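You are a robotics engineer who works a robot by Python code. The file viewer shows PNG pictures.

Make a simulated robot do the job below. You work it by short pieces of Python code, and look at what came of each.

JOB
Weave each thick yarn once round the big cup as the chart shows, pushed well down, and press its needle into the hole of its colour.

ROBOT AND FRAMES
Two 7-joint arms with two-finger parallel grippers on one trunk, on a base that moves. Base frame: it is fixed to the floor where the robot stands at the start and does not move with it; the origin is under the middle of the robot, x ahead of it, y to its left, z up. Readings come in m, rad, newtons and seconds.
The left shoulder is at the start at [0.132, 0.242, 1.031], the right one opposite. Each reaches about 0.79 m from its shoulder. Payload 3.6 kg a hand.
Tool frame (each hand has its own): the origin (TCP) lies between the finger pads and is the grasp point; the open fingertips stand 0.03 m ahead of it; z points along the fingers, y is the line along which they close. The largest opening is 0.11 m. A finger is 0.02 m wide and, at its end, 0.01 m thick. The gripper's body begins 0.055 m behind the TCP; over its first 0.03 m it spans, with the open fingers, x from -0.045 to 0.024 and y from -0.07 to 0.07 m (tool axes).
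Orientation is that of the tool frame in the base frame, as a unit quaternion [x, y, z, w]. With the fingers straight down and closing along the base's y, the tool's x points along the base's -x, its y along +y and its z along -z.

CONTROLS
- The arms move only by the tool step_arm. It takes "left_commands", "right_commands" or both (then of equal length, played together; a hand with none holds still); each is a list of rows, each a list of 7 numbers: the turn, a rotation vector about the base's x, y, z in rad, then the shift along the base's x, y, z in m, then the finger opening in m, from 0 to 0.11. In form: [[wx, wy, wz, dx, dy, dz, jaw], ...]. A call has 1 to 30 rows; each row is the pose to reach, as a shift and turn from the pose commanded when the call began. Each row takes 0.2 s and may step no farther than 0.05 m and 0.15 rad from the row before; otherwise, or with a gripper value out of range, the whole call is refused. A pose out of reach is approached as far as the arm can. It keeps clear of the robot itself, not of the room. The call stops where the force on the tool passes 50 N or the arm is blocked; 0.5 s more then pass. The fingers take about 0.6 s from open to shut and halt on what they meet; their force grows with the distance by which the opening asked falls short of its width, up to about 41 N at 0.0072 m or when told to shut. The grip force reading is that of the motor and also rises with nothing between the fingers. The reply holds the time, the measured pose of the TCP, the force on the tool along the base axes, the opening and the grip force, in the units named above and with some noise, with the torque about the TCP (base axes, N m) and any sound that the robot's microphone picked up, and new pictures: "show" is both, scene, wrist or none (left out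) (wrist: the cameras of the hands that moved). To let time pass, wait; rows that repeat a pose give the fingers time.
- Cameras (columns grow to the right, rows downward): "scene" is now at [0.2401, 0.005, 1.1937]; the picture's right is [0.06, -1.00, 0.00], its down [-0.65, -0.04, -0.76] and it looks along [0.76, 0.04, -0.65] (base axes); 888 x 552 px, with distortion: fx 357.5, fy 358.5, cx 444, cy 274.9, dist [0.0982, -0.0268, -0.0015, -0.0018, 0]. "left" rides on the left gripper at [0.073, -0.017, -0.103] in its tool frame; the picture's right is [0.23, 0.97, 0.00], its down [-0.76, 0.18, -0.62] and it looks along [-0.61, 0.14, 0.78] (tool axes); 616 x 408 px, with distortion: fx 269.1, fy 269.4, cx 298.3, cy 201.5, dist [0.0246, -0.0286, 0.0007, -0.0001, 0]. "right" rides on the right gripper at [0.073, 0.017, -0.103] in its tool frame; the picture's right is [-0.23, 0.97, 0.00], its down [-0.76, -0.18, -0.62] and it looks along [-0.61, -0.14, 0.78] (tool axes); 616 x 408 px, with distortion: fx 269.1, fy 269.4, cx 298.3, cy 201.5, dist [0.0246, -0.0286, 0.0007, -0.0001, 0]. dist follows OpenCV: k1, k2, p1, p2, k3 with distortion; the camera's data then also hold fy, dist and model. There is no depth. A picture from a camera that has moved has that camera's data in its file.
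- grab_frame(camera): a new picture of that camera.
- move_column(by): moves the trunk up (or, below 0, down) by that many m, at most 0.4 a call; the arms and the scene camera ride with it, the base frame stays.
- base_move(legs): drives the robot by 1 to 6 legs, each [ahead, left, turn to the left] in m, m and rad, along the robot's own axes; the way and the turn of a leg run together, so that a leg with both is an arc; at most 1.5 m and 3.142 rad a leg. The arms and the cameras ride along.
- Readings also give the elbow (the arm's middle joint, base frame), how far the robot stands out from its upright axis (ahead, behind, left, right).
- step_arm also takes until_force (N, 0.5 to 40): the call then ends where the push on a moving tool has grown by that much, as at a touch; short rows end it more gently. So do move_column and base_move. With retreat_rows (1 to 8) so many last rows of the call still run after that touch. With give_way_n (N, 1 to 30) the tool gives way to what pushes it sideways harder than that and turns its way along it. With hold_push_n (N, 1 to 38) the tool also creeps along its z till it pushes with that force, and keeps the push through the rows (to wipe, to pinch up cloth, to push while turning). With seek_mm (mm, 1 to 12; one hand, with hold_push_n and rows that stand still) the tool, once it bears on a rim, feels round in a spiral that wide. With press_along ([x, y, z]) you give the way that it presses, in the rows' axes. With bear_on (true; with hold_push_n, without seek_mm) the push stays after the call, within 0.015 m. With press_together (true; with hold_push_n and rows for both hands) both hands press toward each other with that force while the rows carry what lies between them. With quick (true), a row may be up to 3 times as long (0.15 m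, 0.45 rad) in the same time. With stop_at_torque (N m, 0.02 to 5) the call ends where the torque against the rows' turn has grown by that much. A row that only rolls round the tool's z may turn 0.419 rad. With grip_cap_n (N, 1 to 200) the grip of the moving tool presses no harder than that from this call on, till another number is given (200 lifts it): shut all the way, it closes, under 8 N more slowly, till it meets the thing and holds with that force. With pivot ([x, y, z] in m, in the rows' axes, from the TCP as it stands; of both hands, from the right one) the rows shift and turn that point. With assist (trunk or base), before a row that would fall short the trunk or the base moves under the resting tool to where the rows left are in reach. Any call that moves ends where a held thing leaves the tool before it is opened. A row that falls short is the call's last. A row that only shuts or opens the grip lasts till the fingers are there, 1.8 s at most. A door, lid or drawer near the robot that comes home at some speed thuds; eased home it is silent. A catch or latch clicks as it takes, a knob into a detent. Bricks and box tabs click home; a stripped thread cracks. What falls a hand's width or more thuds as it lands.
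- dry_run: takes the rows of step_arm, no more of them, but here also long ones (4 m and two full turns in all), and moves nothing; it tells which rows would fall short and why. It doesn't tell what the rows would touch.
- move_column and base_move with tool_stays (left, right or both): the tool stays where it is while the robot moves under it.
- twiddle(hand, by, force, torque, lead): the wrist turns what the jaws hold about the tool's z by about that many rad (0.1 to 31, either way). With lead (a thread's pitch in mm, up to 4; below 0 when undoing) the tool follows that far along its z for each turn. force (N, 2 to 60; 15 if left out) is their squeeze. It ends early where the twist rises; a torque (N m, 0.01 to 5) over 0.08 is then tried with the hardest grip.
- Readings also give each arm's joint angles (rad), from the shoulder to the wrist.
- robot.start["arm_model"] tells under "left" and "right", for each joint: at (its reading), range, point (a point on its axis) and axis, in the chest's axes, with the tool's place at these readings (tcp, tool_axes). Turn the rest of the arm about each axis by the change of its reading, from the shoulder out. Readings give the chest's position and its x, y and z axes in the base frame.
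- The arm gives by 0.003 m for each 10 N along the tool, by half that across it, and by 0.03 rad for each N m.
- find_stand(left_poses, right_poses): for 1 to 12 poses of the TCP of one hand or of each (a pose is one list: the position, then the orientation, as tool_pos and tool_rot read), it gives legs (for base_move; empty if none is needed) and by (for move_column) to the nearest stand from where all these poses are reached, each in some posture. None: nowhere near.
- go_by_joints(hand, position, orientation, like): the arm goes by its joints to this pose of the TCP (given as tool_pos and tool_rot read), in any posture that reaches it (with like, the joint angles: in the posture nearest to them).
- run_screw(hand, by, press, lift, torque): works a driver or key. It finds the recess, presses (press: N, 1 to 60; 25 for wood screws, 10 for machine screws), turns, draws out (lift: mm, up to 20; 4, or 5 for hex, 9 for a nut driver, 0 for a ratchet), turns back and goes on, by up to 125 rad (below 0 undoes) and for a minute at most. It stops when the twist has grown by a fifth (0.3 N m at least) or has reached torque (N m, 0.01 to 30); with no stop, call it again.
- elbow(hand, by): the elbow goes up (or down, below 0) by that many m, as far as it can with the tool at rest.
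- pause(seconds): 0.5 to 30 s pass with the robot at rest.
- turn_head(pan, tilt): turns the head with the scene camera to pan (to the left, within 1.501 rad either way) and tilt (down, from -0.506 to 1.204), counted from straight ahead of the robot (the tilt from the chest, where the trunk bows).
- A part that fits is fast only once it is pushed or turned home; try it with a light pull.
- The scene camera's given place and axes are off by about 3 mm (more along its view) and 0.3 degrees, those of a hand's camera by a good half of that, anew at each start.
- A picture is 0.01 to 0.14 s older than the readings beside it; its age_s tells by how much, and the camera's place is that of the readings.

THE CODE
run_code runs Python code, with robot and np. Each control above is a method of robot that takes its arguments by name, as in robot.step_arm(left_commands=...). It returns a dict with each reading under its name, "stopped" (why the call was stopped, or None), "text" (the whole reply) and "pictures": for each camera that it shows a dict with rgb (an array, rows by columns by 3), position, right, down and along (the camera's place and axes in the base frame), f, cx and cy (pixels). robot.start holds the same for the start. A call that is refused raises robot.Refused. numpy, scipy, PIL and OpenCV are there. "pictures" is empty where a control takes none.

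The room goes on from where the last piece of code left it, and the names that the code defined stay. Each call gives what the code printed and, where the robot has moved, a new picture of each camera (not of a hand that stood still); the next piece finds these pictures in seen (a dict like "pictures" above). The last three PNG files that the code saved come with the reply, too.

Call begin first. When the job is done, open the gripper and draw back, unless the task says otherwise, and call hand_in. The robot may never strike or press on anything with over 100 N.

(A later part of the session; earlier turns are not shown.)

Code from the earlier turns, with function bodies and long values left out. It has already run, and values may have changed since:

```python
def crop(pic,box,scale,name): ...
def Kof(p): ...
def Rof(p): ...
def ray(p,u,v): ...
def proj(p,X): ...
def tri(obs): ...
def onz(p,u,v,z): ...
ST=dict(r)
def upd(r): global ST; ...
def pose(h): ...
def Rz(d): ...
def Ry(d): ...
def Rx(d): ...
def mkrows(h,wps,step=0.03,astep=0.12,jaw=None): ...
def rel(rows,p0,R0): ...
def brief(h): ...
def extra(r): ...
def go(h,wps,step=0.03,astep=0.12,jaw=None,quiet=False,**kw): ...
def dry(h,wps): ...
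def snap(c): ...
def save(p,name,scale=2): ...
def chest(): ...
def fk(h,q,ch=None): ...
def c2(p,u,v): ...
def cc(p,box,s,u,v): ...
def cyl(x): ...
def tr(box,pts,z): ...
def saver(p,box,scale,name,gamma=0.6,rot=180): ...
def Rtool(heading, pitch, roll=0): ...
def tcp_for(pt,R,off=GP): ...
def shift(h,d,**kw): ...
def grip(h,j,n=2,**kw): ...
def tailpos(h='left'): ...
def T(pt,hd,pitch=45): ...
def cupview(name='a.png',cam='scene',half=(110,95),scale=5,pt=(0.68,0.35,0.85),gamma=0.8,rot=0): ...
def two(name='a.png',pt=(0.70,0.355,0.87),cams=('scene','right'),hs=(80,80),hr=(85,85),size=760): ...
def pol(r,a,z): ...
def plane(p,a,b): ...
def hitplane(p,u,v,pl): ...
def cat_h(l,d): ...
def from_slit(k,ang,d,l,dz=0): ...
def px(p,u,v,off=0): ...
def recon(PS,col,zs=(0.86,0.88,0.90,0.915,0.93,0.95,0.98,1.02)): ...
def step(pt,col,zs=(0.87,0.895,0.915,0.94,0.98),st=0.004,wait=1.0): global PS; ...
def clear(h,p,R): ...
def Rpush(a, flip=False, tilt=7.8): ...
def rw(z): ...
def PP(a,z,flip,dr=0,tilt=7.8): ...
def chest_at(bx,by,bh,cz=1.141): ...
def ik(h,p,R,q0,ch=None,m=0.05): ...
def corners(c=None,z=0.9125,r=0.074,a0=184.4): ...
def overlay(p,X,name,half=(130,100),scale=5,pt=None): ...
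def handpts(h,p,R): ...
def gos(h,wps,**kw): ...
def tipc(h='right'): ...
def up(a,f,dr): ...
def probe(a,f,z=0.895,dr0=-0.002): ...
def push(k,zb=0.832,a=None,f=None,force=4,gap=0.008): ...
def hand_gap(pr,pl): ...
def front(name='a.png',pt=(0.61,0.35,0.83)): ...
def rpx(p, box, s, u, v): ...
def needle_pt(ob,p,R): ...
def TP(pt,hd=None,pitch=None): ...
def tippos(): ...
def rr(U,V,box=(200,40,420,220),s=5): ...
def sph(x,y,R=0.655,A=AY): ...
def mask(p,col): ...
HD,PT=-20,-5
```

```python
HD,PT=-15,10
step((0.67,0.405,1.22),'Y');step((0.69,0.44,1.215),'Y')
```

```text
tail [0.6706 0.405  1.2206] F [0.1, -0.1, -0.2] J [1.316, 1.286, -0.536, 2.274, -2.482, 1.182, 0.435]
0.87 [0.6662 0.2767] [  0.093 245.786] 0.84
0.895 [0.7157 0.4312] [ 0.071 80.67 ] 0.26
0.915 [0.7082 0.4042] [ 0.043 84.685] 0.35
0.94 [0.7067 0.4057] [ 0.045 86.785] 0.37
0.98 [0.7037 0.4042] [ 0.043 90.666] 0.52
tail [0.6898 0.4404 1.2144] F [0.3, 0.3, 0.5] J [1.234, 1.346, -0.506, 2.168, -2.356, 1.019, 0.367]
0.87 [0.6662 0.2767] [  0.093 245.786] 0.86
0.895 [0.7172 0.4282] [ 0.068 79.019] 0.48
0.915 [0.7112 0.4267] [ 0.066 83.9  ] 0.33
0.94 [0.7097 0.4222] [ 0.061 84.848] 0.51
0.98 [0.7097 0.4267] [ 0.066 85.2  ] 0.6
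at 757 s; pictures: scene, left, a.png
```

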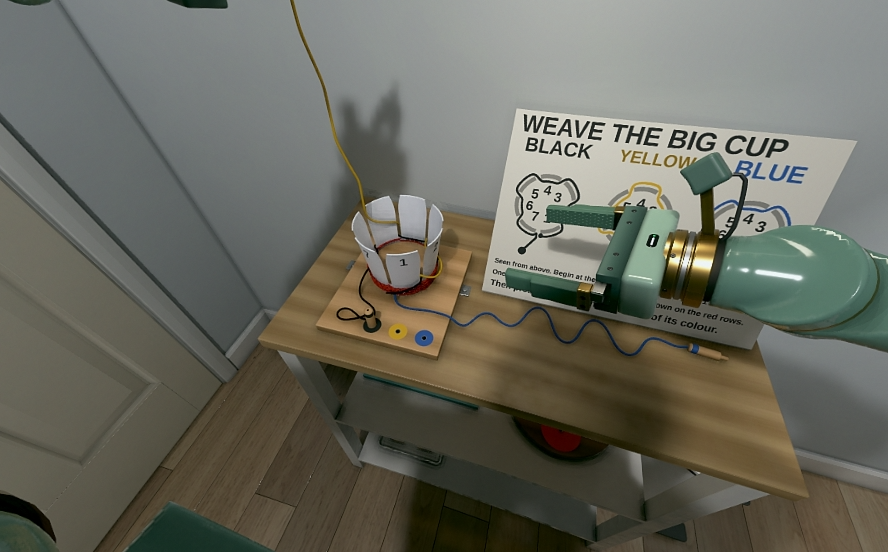

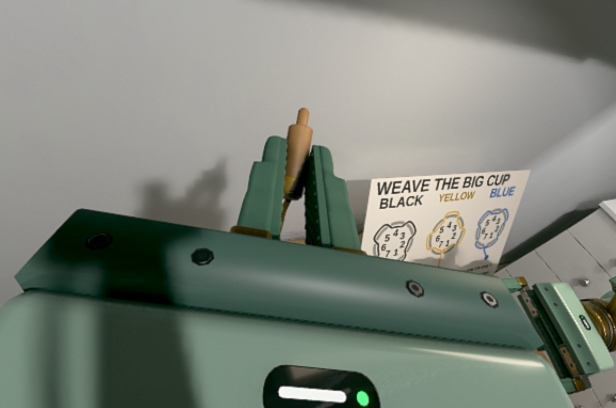

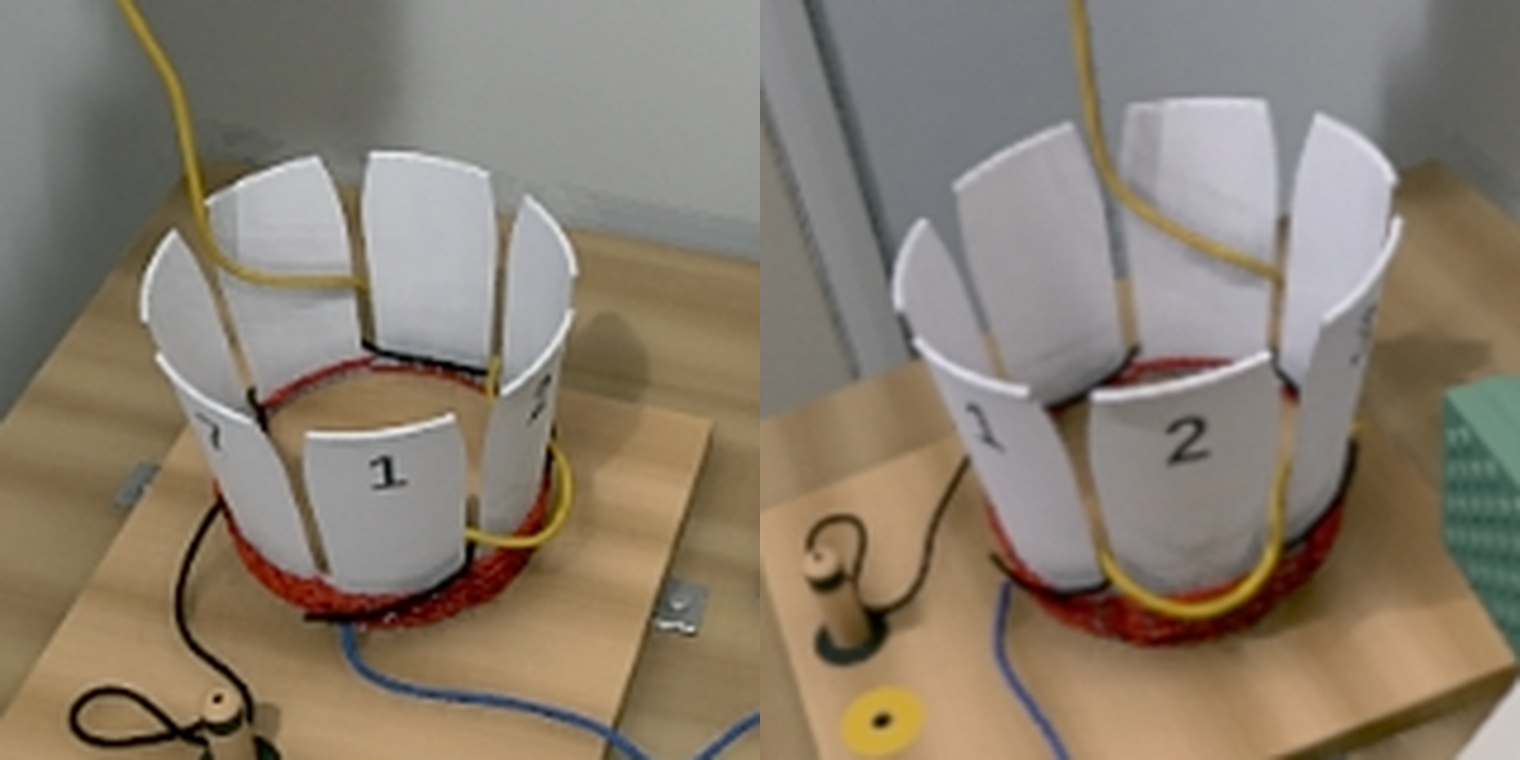

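```python
step((0.70,0.49,1.205),'Y');step((0.695,0.56,1.15),'Y')
```

```text
tail [0.7008 0.4903 1.2047] F [-0.4, -0.4, -0.9] J [1.124, 1.463, -0.482, 2.056, -2.147, 0.801, 0.274]
0.87 [0.6662 0.2767] [  0.093 245.786] 0.9
0.895 [0.7157 0.4327] [ 0.072 80.863] 0.59
0.915 [0.7142 0.4387] [ 0.078 82.648] 0.43
0.94 [0.7157 0.4447] [ 0.084 82.158] 0.5
0.98 [0.7142 0.4567] [ 0.096 84.022] 0.58
tail [0.6941 0.5587 1.1499] F [1.2, -0.1, -0.3] J [0.974, 1.719, -0.665, 1.953, -1.614, 0.288, 0.051]
0.87 [0.6662 0.2767] [  0.093 245.786] 0.86
0.895 [0.7217 0.3742] [ 0.022 36.607] 0.42
0.915 [0.7007 0.3607] [  0.004 188.13 ] 0.44
0.94 [0.7082 0.5002] [ 0.139 88.352] 0.23
0.98 [0.6317 0.3247] [  0.081 206.723] 0.09
at 767 s; pictures: scene, left, a.png
```

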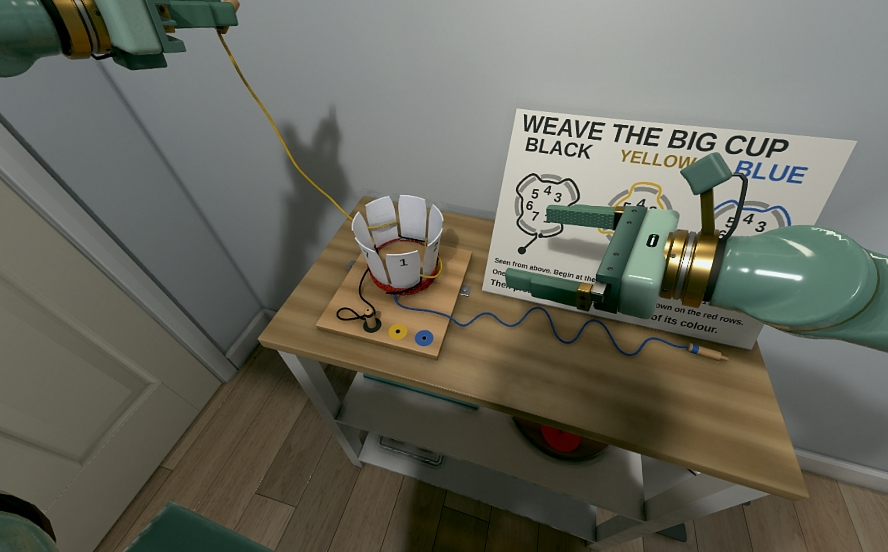

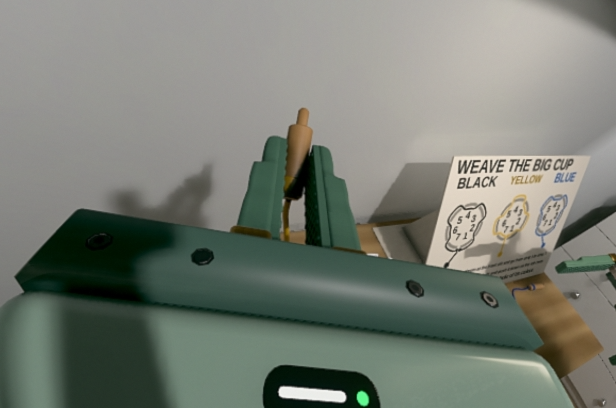

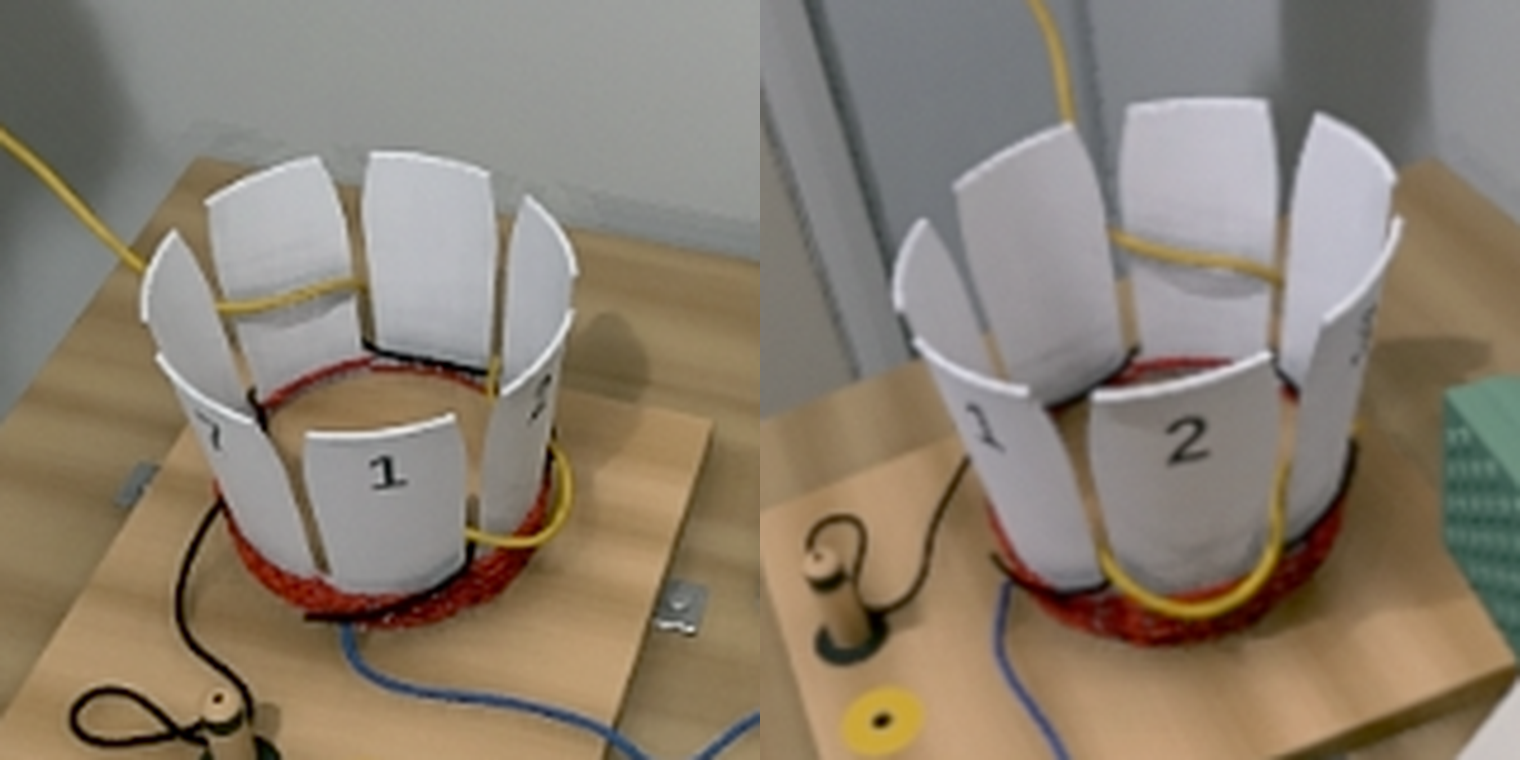

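```python
w=[T((0.67,0.62,1.07),0,20),T((0.62,0.67,0.95),15,30),T((0.585,0.68,0.80),25,38)]
print(dry('left',w+[T((0.53,0.775,0.78),25,38)]))
gos('left',w,step=0.008,quiet=True);HD,PT=25,38
PS=two('b.png')
gos('left',[T((0.53,0.775,0.78),HD,PT)],step=0.004,until_force=2.0)
upd(robot.pause(seconds=1));print(tailpos(),ST['left_mean force']);PS=two()
```

```text
every row is in reach
NOT MOVED: left hand would fall short: row 1 (row 1: joint 3, 5 at its end (1 is at the shoulder); short by 0.025 m and 0.017 rad; another posture of the arm reaches the last pose; with assist the robot looks for a place from which the rows are in reach)
Traceback (most recent call last):
  File "code131", line 5, in <module>
    gos('left',[T((0.53,0.775,0.78),HD,PT)],step=0.004,until_force=2.0)
    ~~~^^^^^^^^^^^^^^^^^^^^^^^^^^^^^^^^^^^^^^^^^^^^^^^^^^^^^^^^^^^^^^^^
  File "code70", line 11, in gos
    if r is None: raise RuntimeError('move refused by own check')
                  ^^^^^^^^^^^^^^^^^^^^^^^^^^^^^^^^^^^^^^^^^^^^^^^
RuntimeError: move refused by own check
at 777 s; pictures: scene, left, b.png
```

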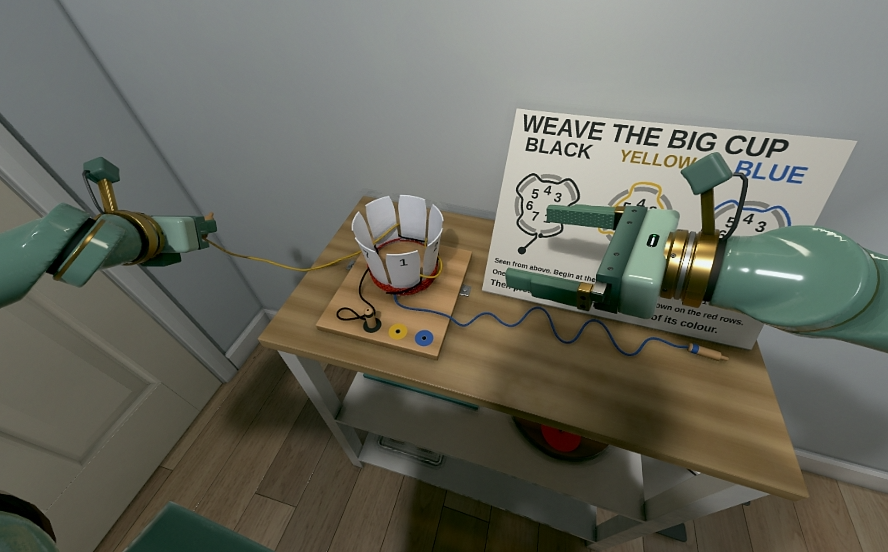

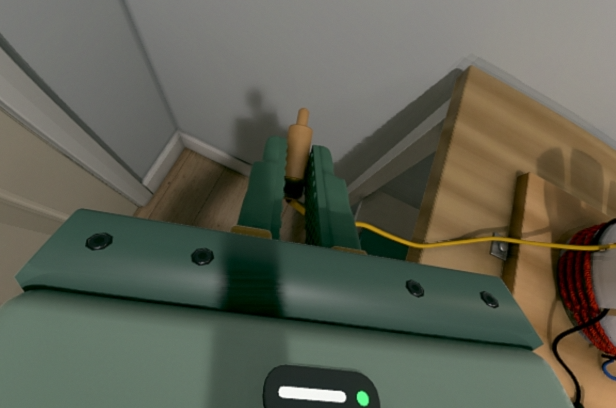

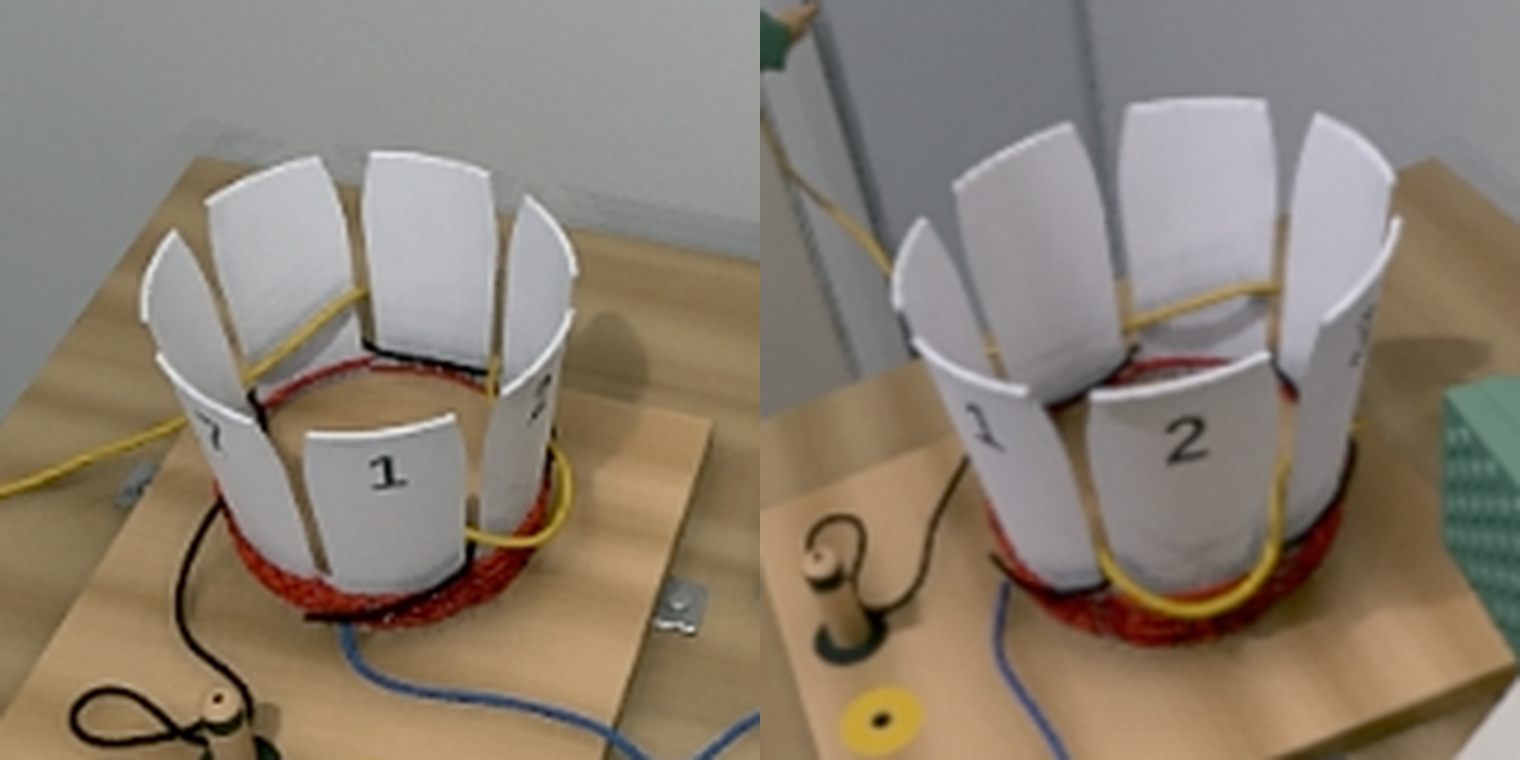

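```python
print(brief('left'),tailpos())
for hd_,pt_ in [(25,38),(40,38),(35,50),(20,55),(45,55),(10,45),(0,60)]:
    print(hd_,pt_,dry('left',[T((0.585,0.68,0.80),hd_,pt_),T((0.55,0.77,0.78),hd_,pt_)])[:160])
```

```text
left: p=[0.5988 0.6771 0.8915] q=[ 0.873  0.153  0.457 -0.075] F=[-0.5, -0.2, 0.3] M=[0.01, -0.02, 0.01] open=0.0124 gf=39.9 J=[2.492, 1.932, -2.562, 1.965, -2.847, 0.749, 0.766] stop=None [0.5999 0.6773 0.869 ]
25 38 left hand would fall short: row 1, 2 (row 1: joint 3, 5 at its end (1 is at the shoulder); short by 0.067 m and 0.105 rad; another posture of the arm reaches th
40 38 left hand would fall short: row 1, 2 (row 1: joint 3, 5 at its end (1 is at the shoulder); short by 0.069 m and 0.367 rad; another posture of the arm reaches th
35 50 left hand would fall short: row 1 (row 1: joint 3, 5 at its end (1 is at the shoulder); short by 0.06 m and 0.314 rad; another posture of the arm reaches the la
20 55 every row is in reach
45 55 left hand would fall short: row 1 (row 1: joint 3, 5 at its end (1 is at the shoulder); short by 0.025 m and 0.192 rad; another posture of the arm reaches the l
10 45 every row is in reach
0 60 every row is in reach
at 777 s; pictures: scene
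```

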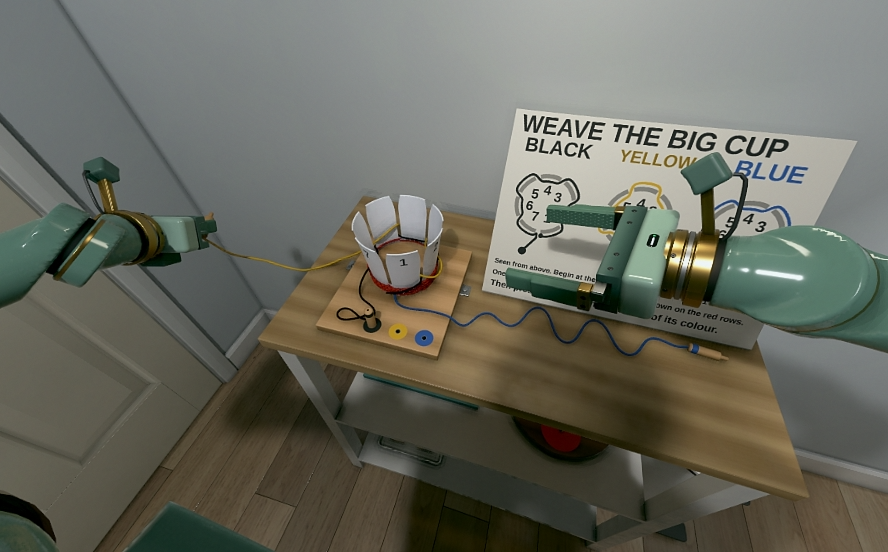

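```python
HD,PT=5,58
gos('left',[T((0.60,0.68,0.85),HD,PT),T((0.595,0.69,0.80),HD,PT)],step=0.008)
gos('left',[T((0.555,0.79,0.78),HD,PT)],step=0.004,until_force=2.0)
upd(robot.pause(seconds=1));print(tailpos(),ST['left_mean force']);PS=two()
```

```text
left: p=[0.6033 0.6889 0.8209] q=[ 0.96   0.043  0.277 -0.016] F=[0.8, -1.3, 0.0] M=[0.02, -0.03, -0.01] open=0.0124 gf=41.1 J=[2.047, 1.555, -2.388, 1.609, -1.913, 0.569, 0.133] stop=None
["stopped in row 27 (left hand): the force on the tool changed by as much as was asked; the commanded pose now lies on the row's line, as far along as the tool got"]
left: p=[0.5676 0.7825 0.802 ] q=[ 0.96   0.045  0.275 -0.01 ] F=[0.6, -2.5, 0.7] M=[-0.06, 0.01, 0.05] open=0.0123 gf=41.6 J=[1.927, 1.548, -2.389, 1.264, -1.121, 0.51, -0.675] stop=stopped in row 27 (left hand): the force on the tool changed by as much as was asked; the commanded pose now lies on the row's line, as far along as the tool got
[0.5598 0.7816 0.7809] [0.91, -1.9, 0.26]
at 786 s; pictures: scene, left, a.png
```

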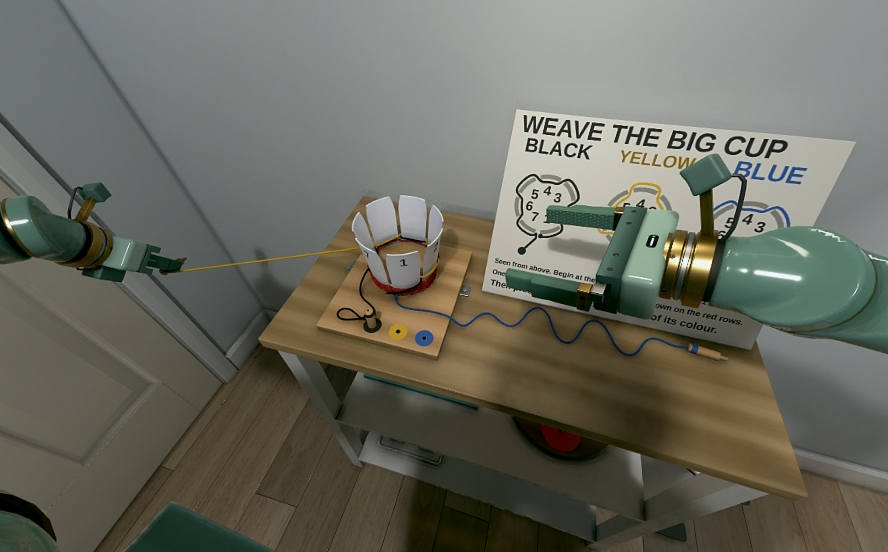

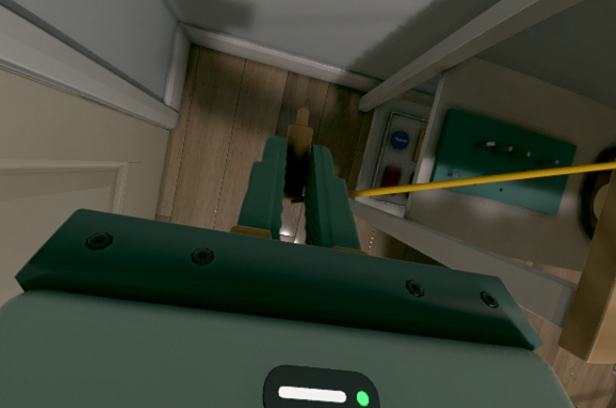

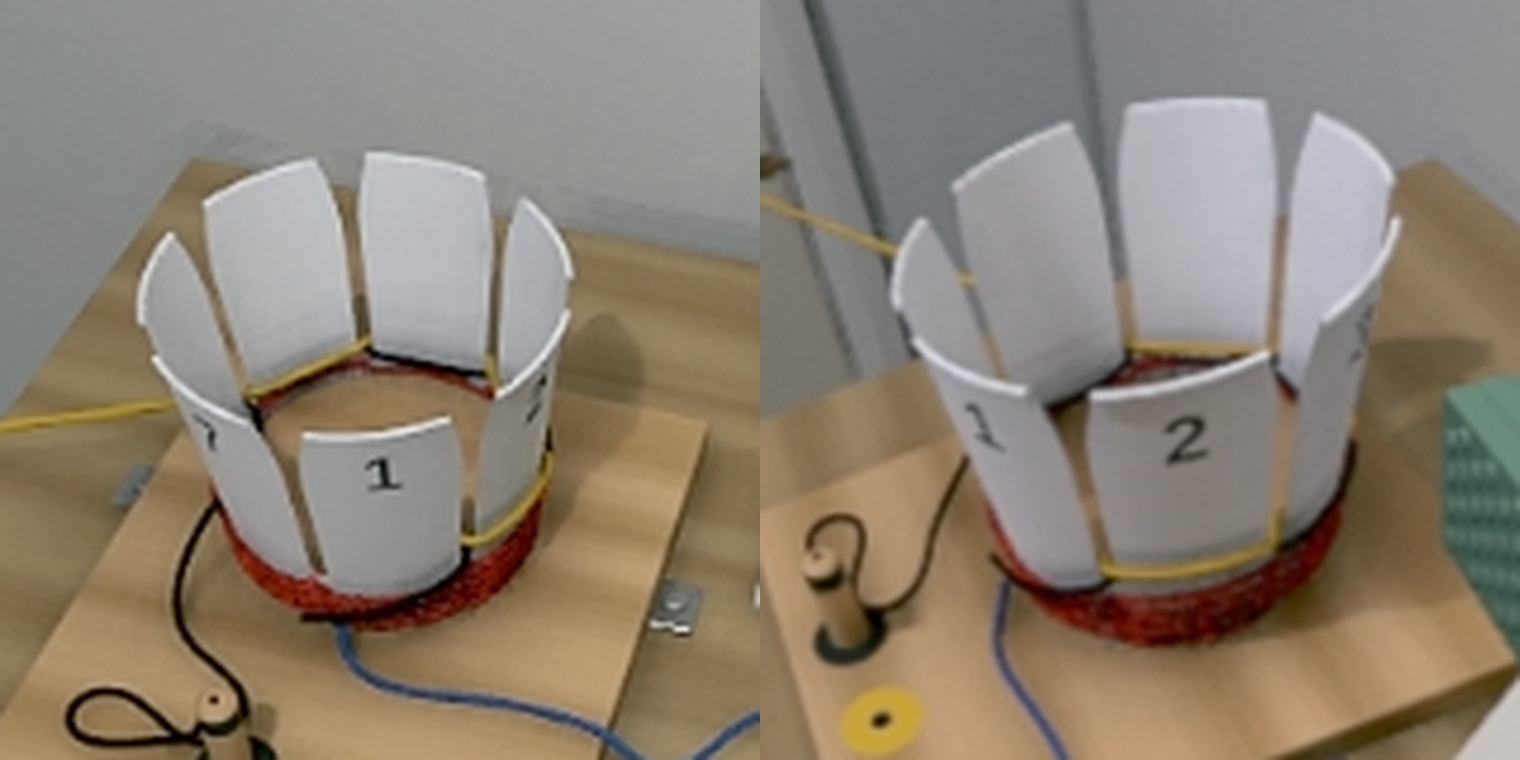

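```python
w=[T((0.59,0.71,0.84),0,58),T((0.60,0.63,0.99),-20,50),T((0.605,0.53,1.11),-35,42),T((0.60,0.46,1.15),-40,38)]
print(dry('left',w))
gos('left',w,step=0.007);HD,PT=-40,38
step((0.603,0.44,1.16),'Y')
```

```text
every row is in reach
left: p=[0.6006 0.4602 1.1728] q=[ 0.844 -0.311  0.412  0.148] F=[0.3, -0.4, 0.2] M=[0.0, 0.02, 0.02] open=0.0124 gf=41.2 J=[2.14, 1.566, -1.449, 2.046, -1.55, 1.318, -0.539] stop=None
tail [0.6025 0.4397 1.1599] F [-0.3, -0.5, 0.6] J [2.143, 1.518, -1.426, 2.068, -1.571, 1.311, -0.452]
0.87 [0.7037 0.3757] [ 0.015 91.975] 0.47
0.895 [0.6977 0.3592] [  0.007 197.103] 0.19
0.915 [0.6947 0.3082] [  0.054 259.838] 0.18
0.94 [0.6362 0.4447] [  0.108 129.158] 0.55
0.98 [0.6227 0.4447] [  0.117 134.306] 0.48
at 806 s; pictures: scene, left, a.png
```

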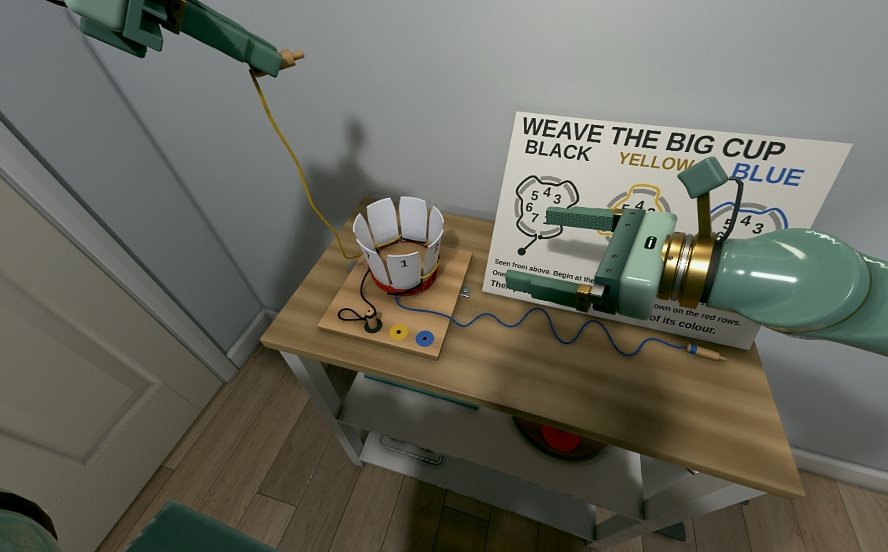

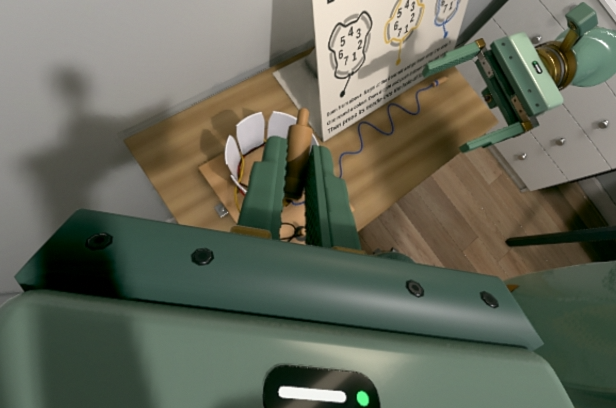

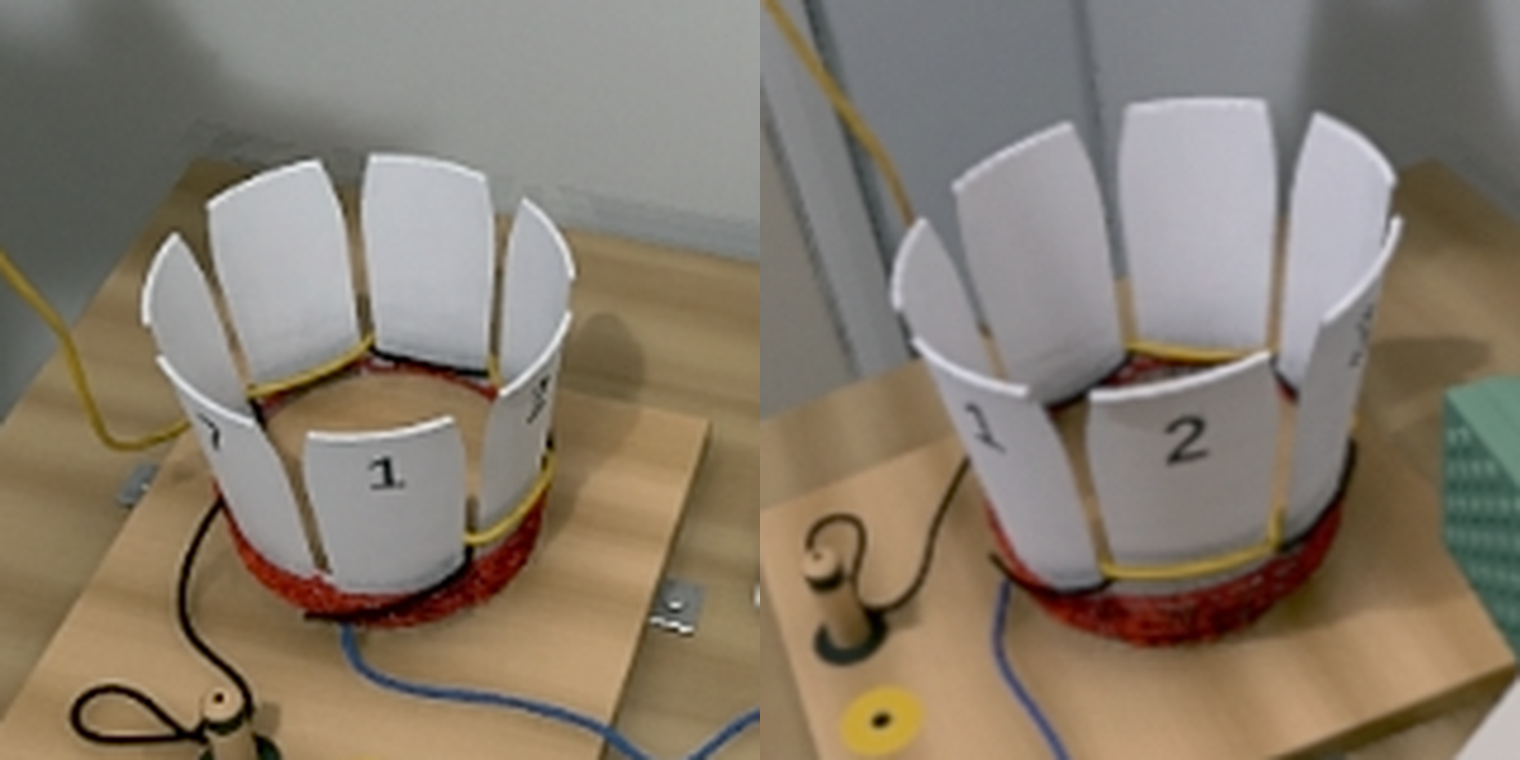

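```python
step((0.62,0.385,1.16),'Y',zs=(0.895,0.915,0.93,0.945,0.98))
```

```text
tail [0.6198 0.3865 1.1607] F [-0.6, 0.2, 0.2] J [2.121, 1.37, -1.415, 2.108, -1.679, 1.258, -0.225]
0.895 [0.6977 0.3577] [  0.007 208.301] 0.18
0.915 [0.6947 0.3082] [  0.054 259.838] 0.19
0.93 [0.6482 0.4102] [  0.074 138.814] 0.28
0.945 [0.6437 0.4072] [  0.076 142.753] 0.27
0.98 [0.6347 0.3997] [  0.079 151.015] 0.51
at 811 s; pictures: scene, left, a.png
```

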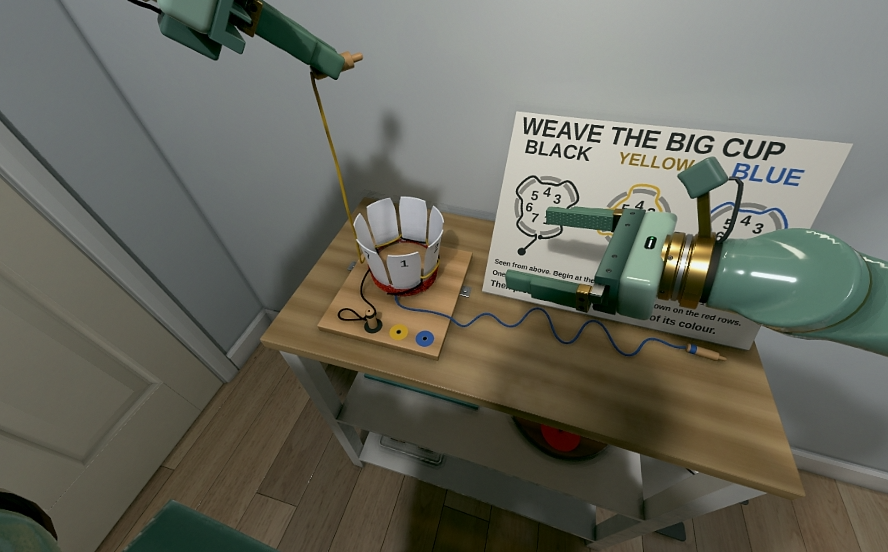

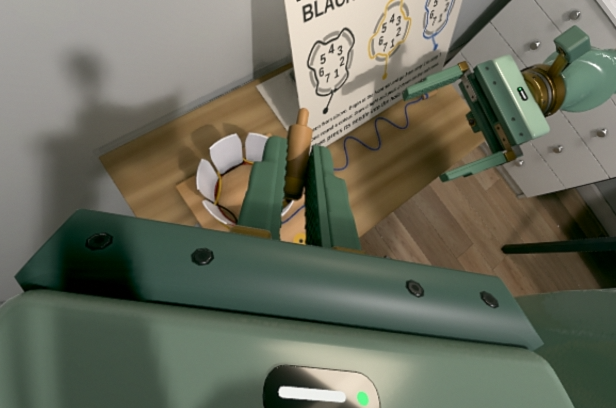

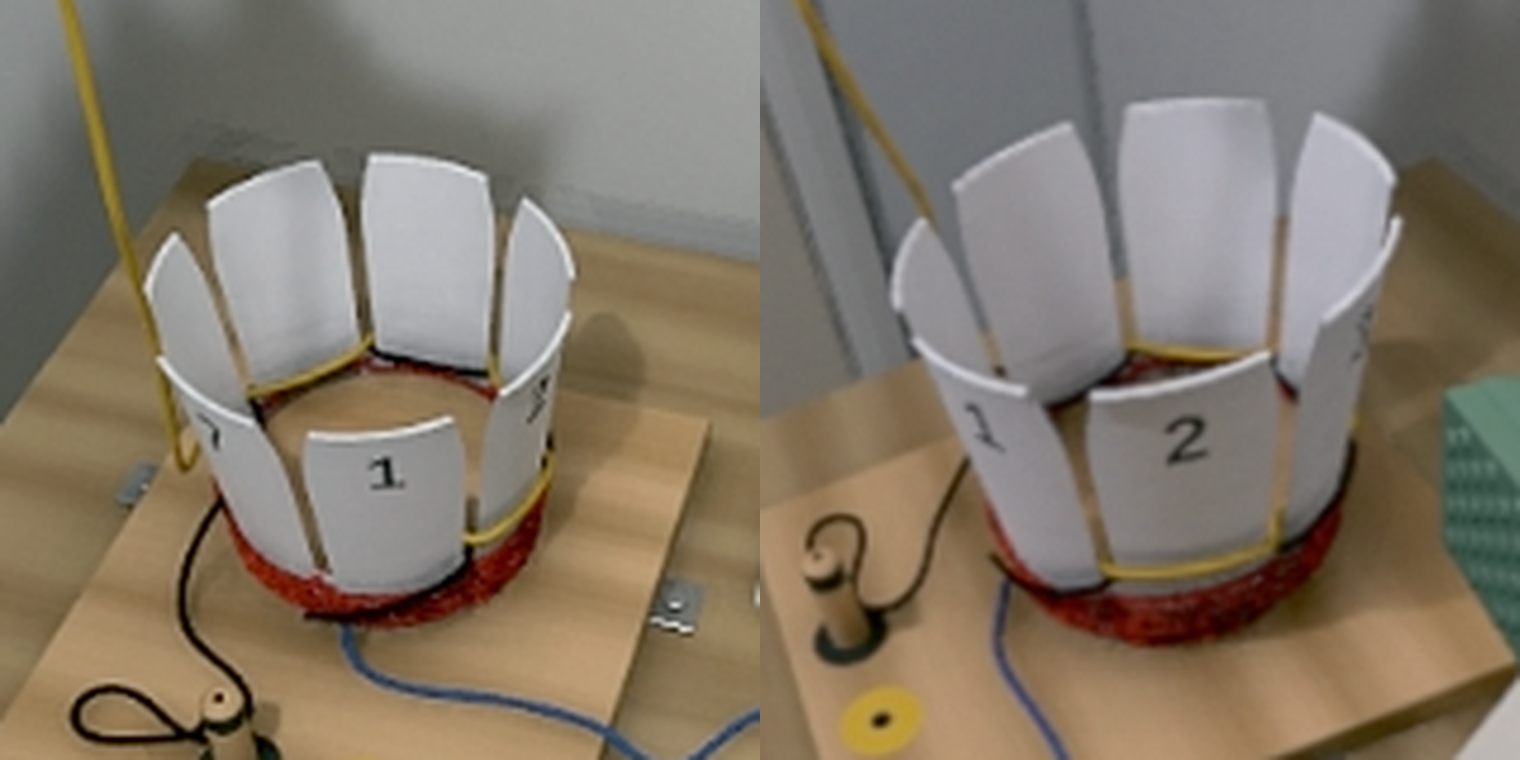

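```python
step((0.66,0.36,1.16),'Y',zs=(0.895,0.915,0.93,0.945,0.98))
```

```text
tail [0.6603 0.3598 1.1605] F [0.1, 0.2, 0.7] J [2.094, 1.23, -1.454, 2.014, -1.726, 1.185, -0.166]
0.895 [0.6647 0.3982] [  0.054 136.872] 0.26
0.915 [0.6677 0.3937] [  0.049 138.318] 0.37
0.93 [0.6572 0.3382] [  0.052 206.075] 0.28
0.945 [0.6482 0.2902] [  0.09  231.736] 0.26
0.98 [0.6602 0.3802] [  0.048 156.644] 0.48
at 815 s; pictures: scene, left, a.png
```

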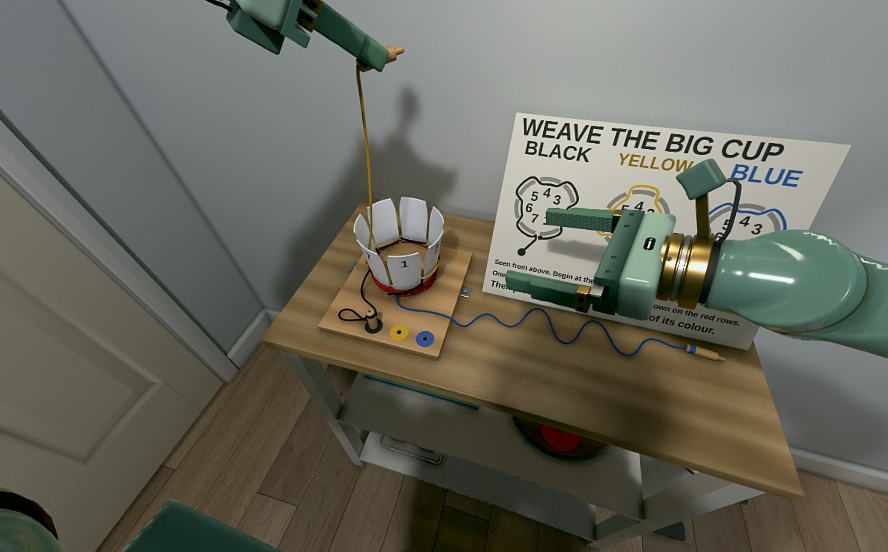

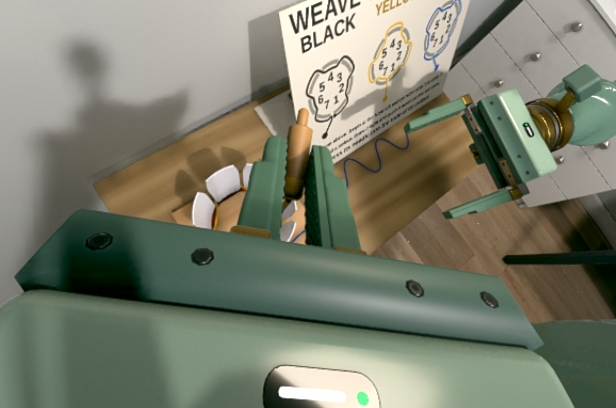

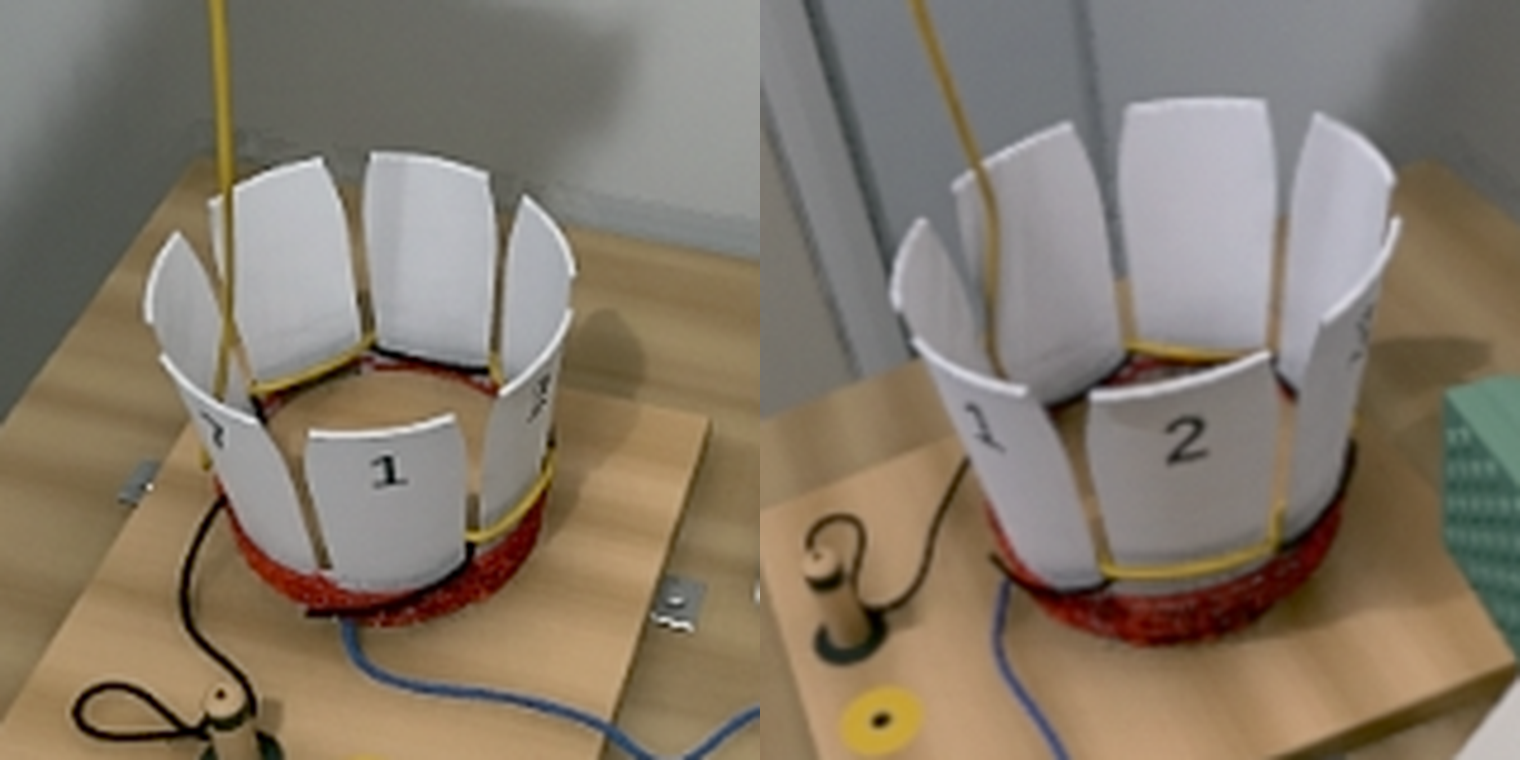

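```python
step((0.66,0.315,1.14),'Y',zs=(0.895,0.915,0.93,0.945,0.98));step((0.625,0.32,1.13),'Y',zs=(0.895,0.915,0.93,0.945,0.98))
```

```text
tail [0.6598 0.3134 1.1396] F [0.6, -0.3, 0.4] J [2.053, 1.15, -1.466, 2.091, -1.854, 1.126, 0.037]
0.895 [0.6692 0.3757] [  0.038 157.496] 0.36
0.915 [0.6662 0.3502] [  0.04  196.144] 0.24
0.93 [0.6662 0.3607] [  0.038 180.754] 0.25
0.945 [0.6632 0.3562] [  0.041 186.953] 0.29
0.98 [0.6587 0.3457] [  0.048 198.812] 0.47
tail [0.6257 0.3197 1.1299] F [-0.1, -1.3, -0.2] J [2.049, 1.239, -1.447, 2.213, -1.854, 1.143, 0.063]
0.895 [0.6602 0.3832] [  0.049 153.435] 0.35
0.915 [0.6542 0.3622] [  0.05  178.854] 0.47
0.93 [0.6512 0.3427] [  0.056 199.242] 0.38
0.945 [0.6467 0.3307] [  0.065 207.943] 0.42
0.98 [0.6362 0.3442] [  0.07  194.036] 0.6
at 822 s; pictures: scene, left, a.png
```

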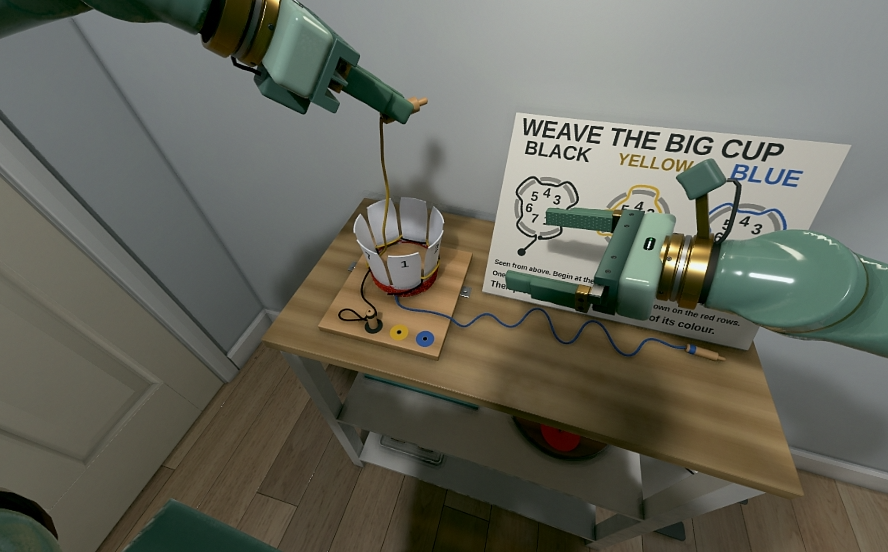

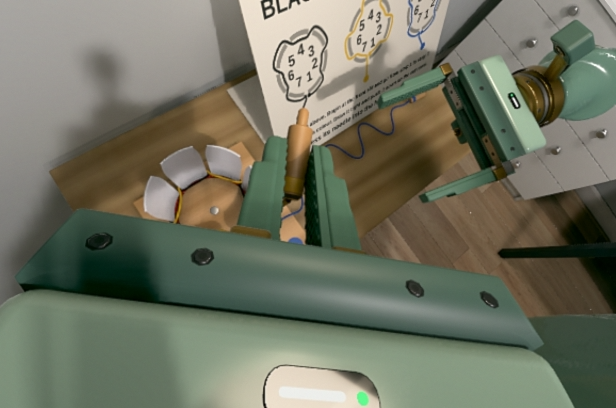

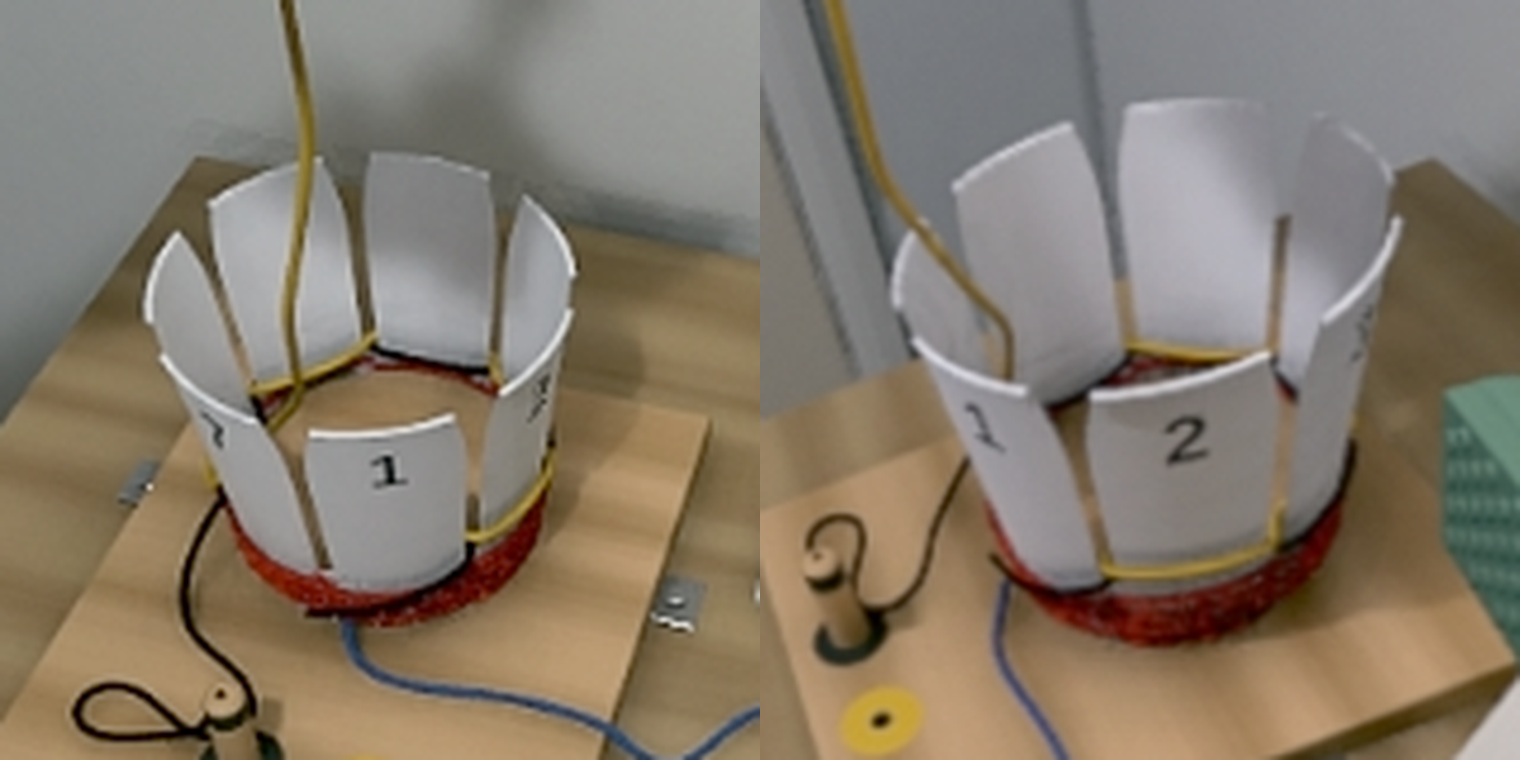

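```python
step((0.57,0.315,1.115),'Y',zs=(0.895,0.915,0.93,0.945,0.98))
```

```text
tail [0.569  0.3167 1.1155] F [0.5, -0.3, -0.3] J [2.04, 1.36, -1.414, 2.436, -1.909, 1.148, 0.192]
0.895 [0.6437 0.3697] [  0.061 172.003] 0.25
0.915 [0.6302 0.3622] [  0.074 179.226] 0.37
0.93 [0.6197 0.3577] [  0.085 182.372] 0.44
0.945 [0.6122 0.3517] [  0.092 185.896] 0.54
0.98 [0.6017 0.3412] [  0.104 191.041] 0.44
at 827 s; pictures: scene, left, a.png
```

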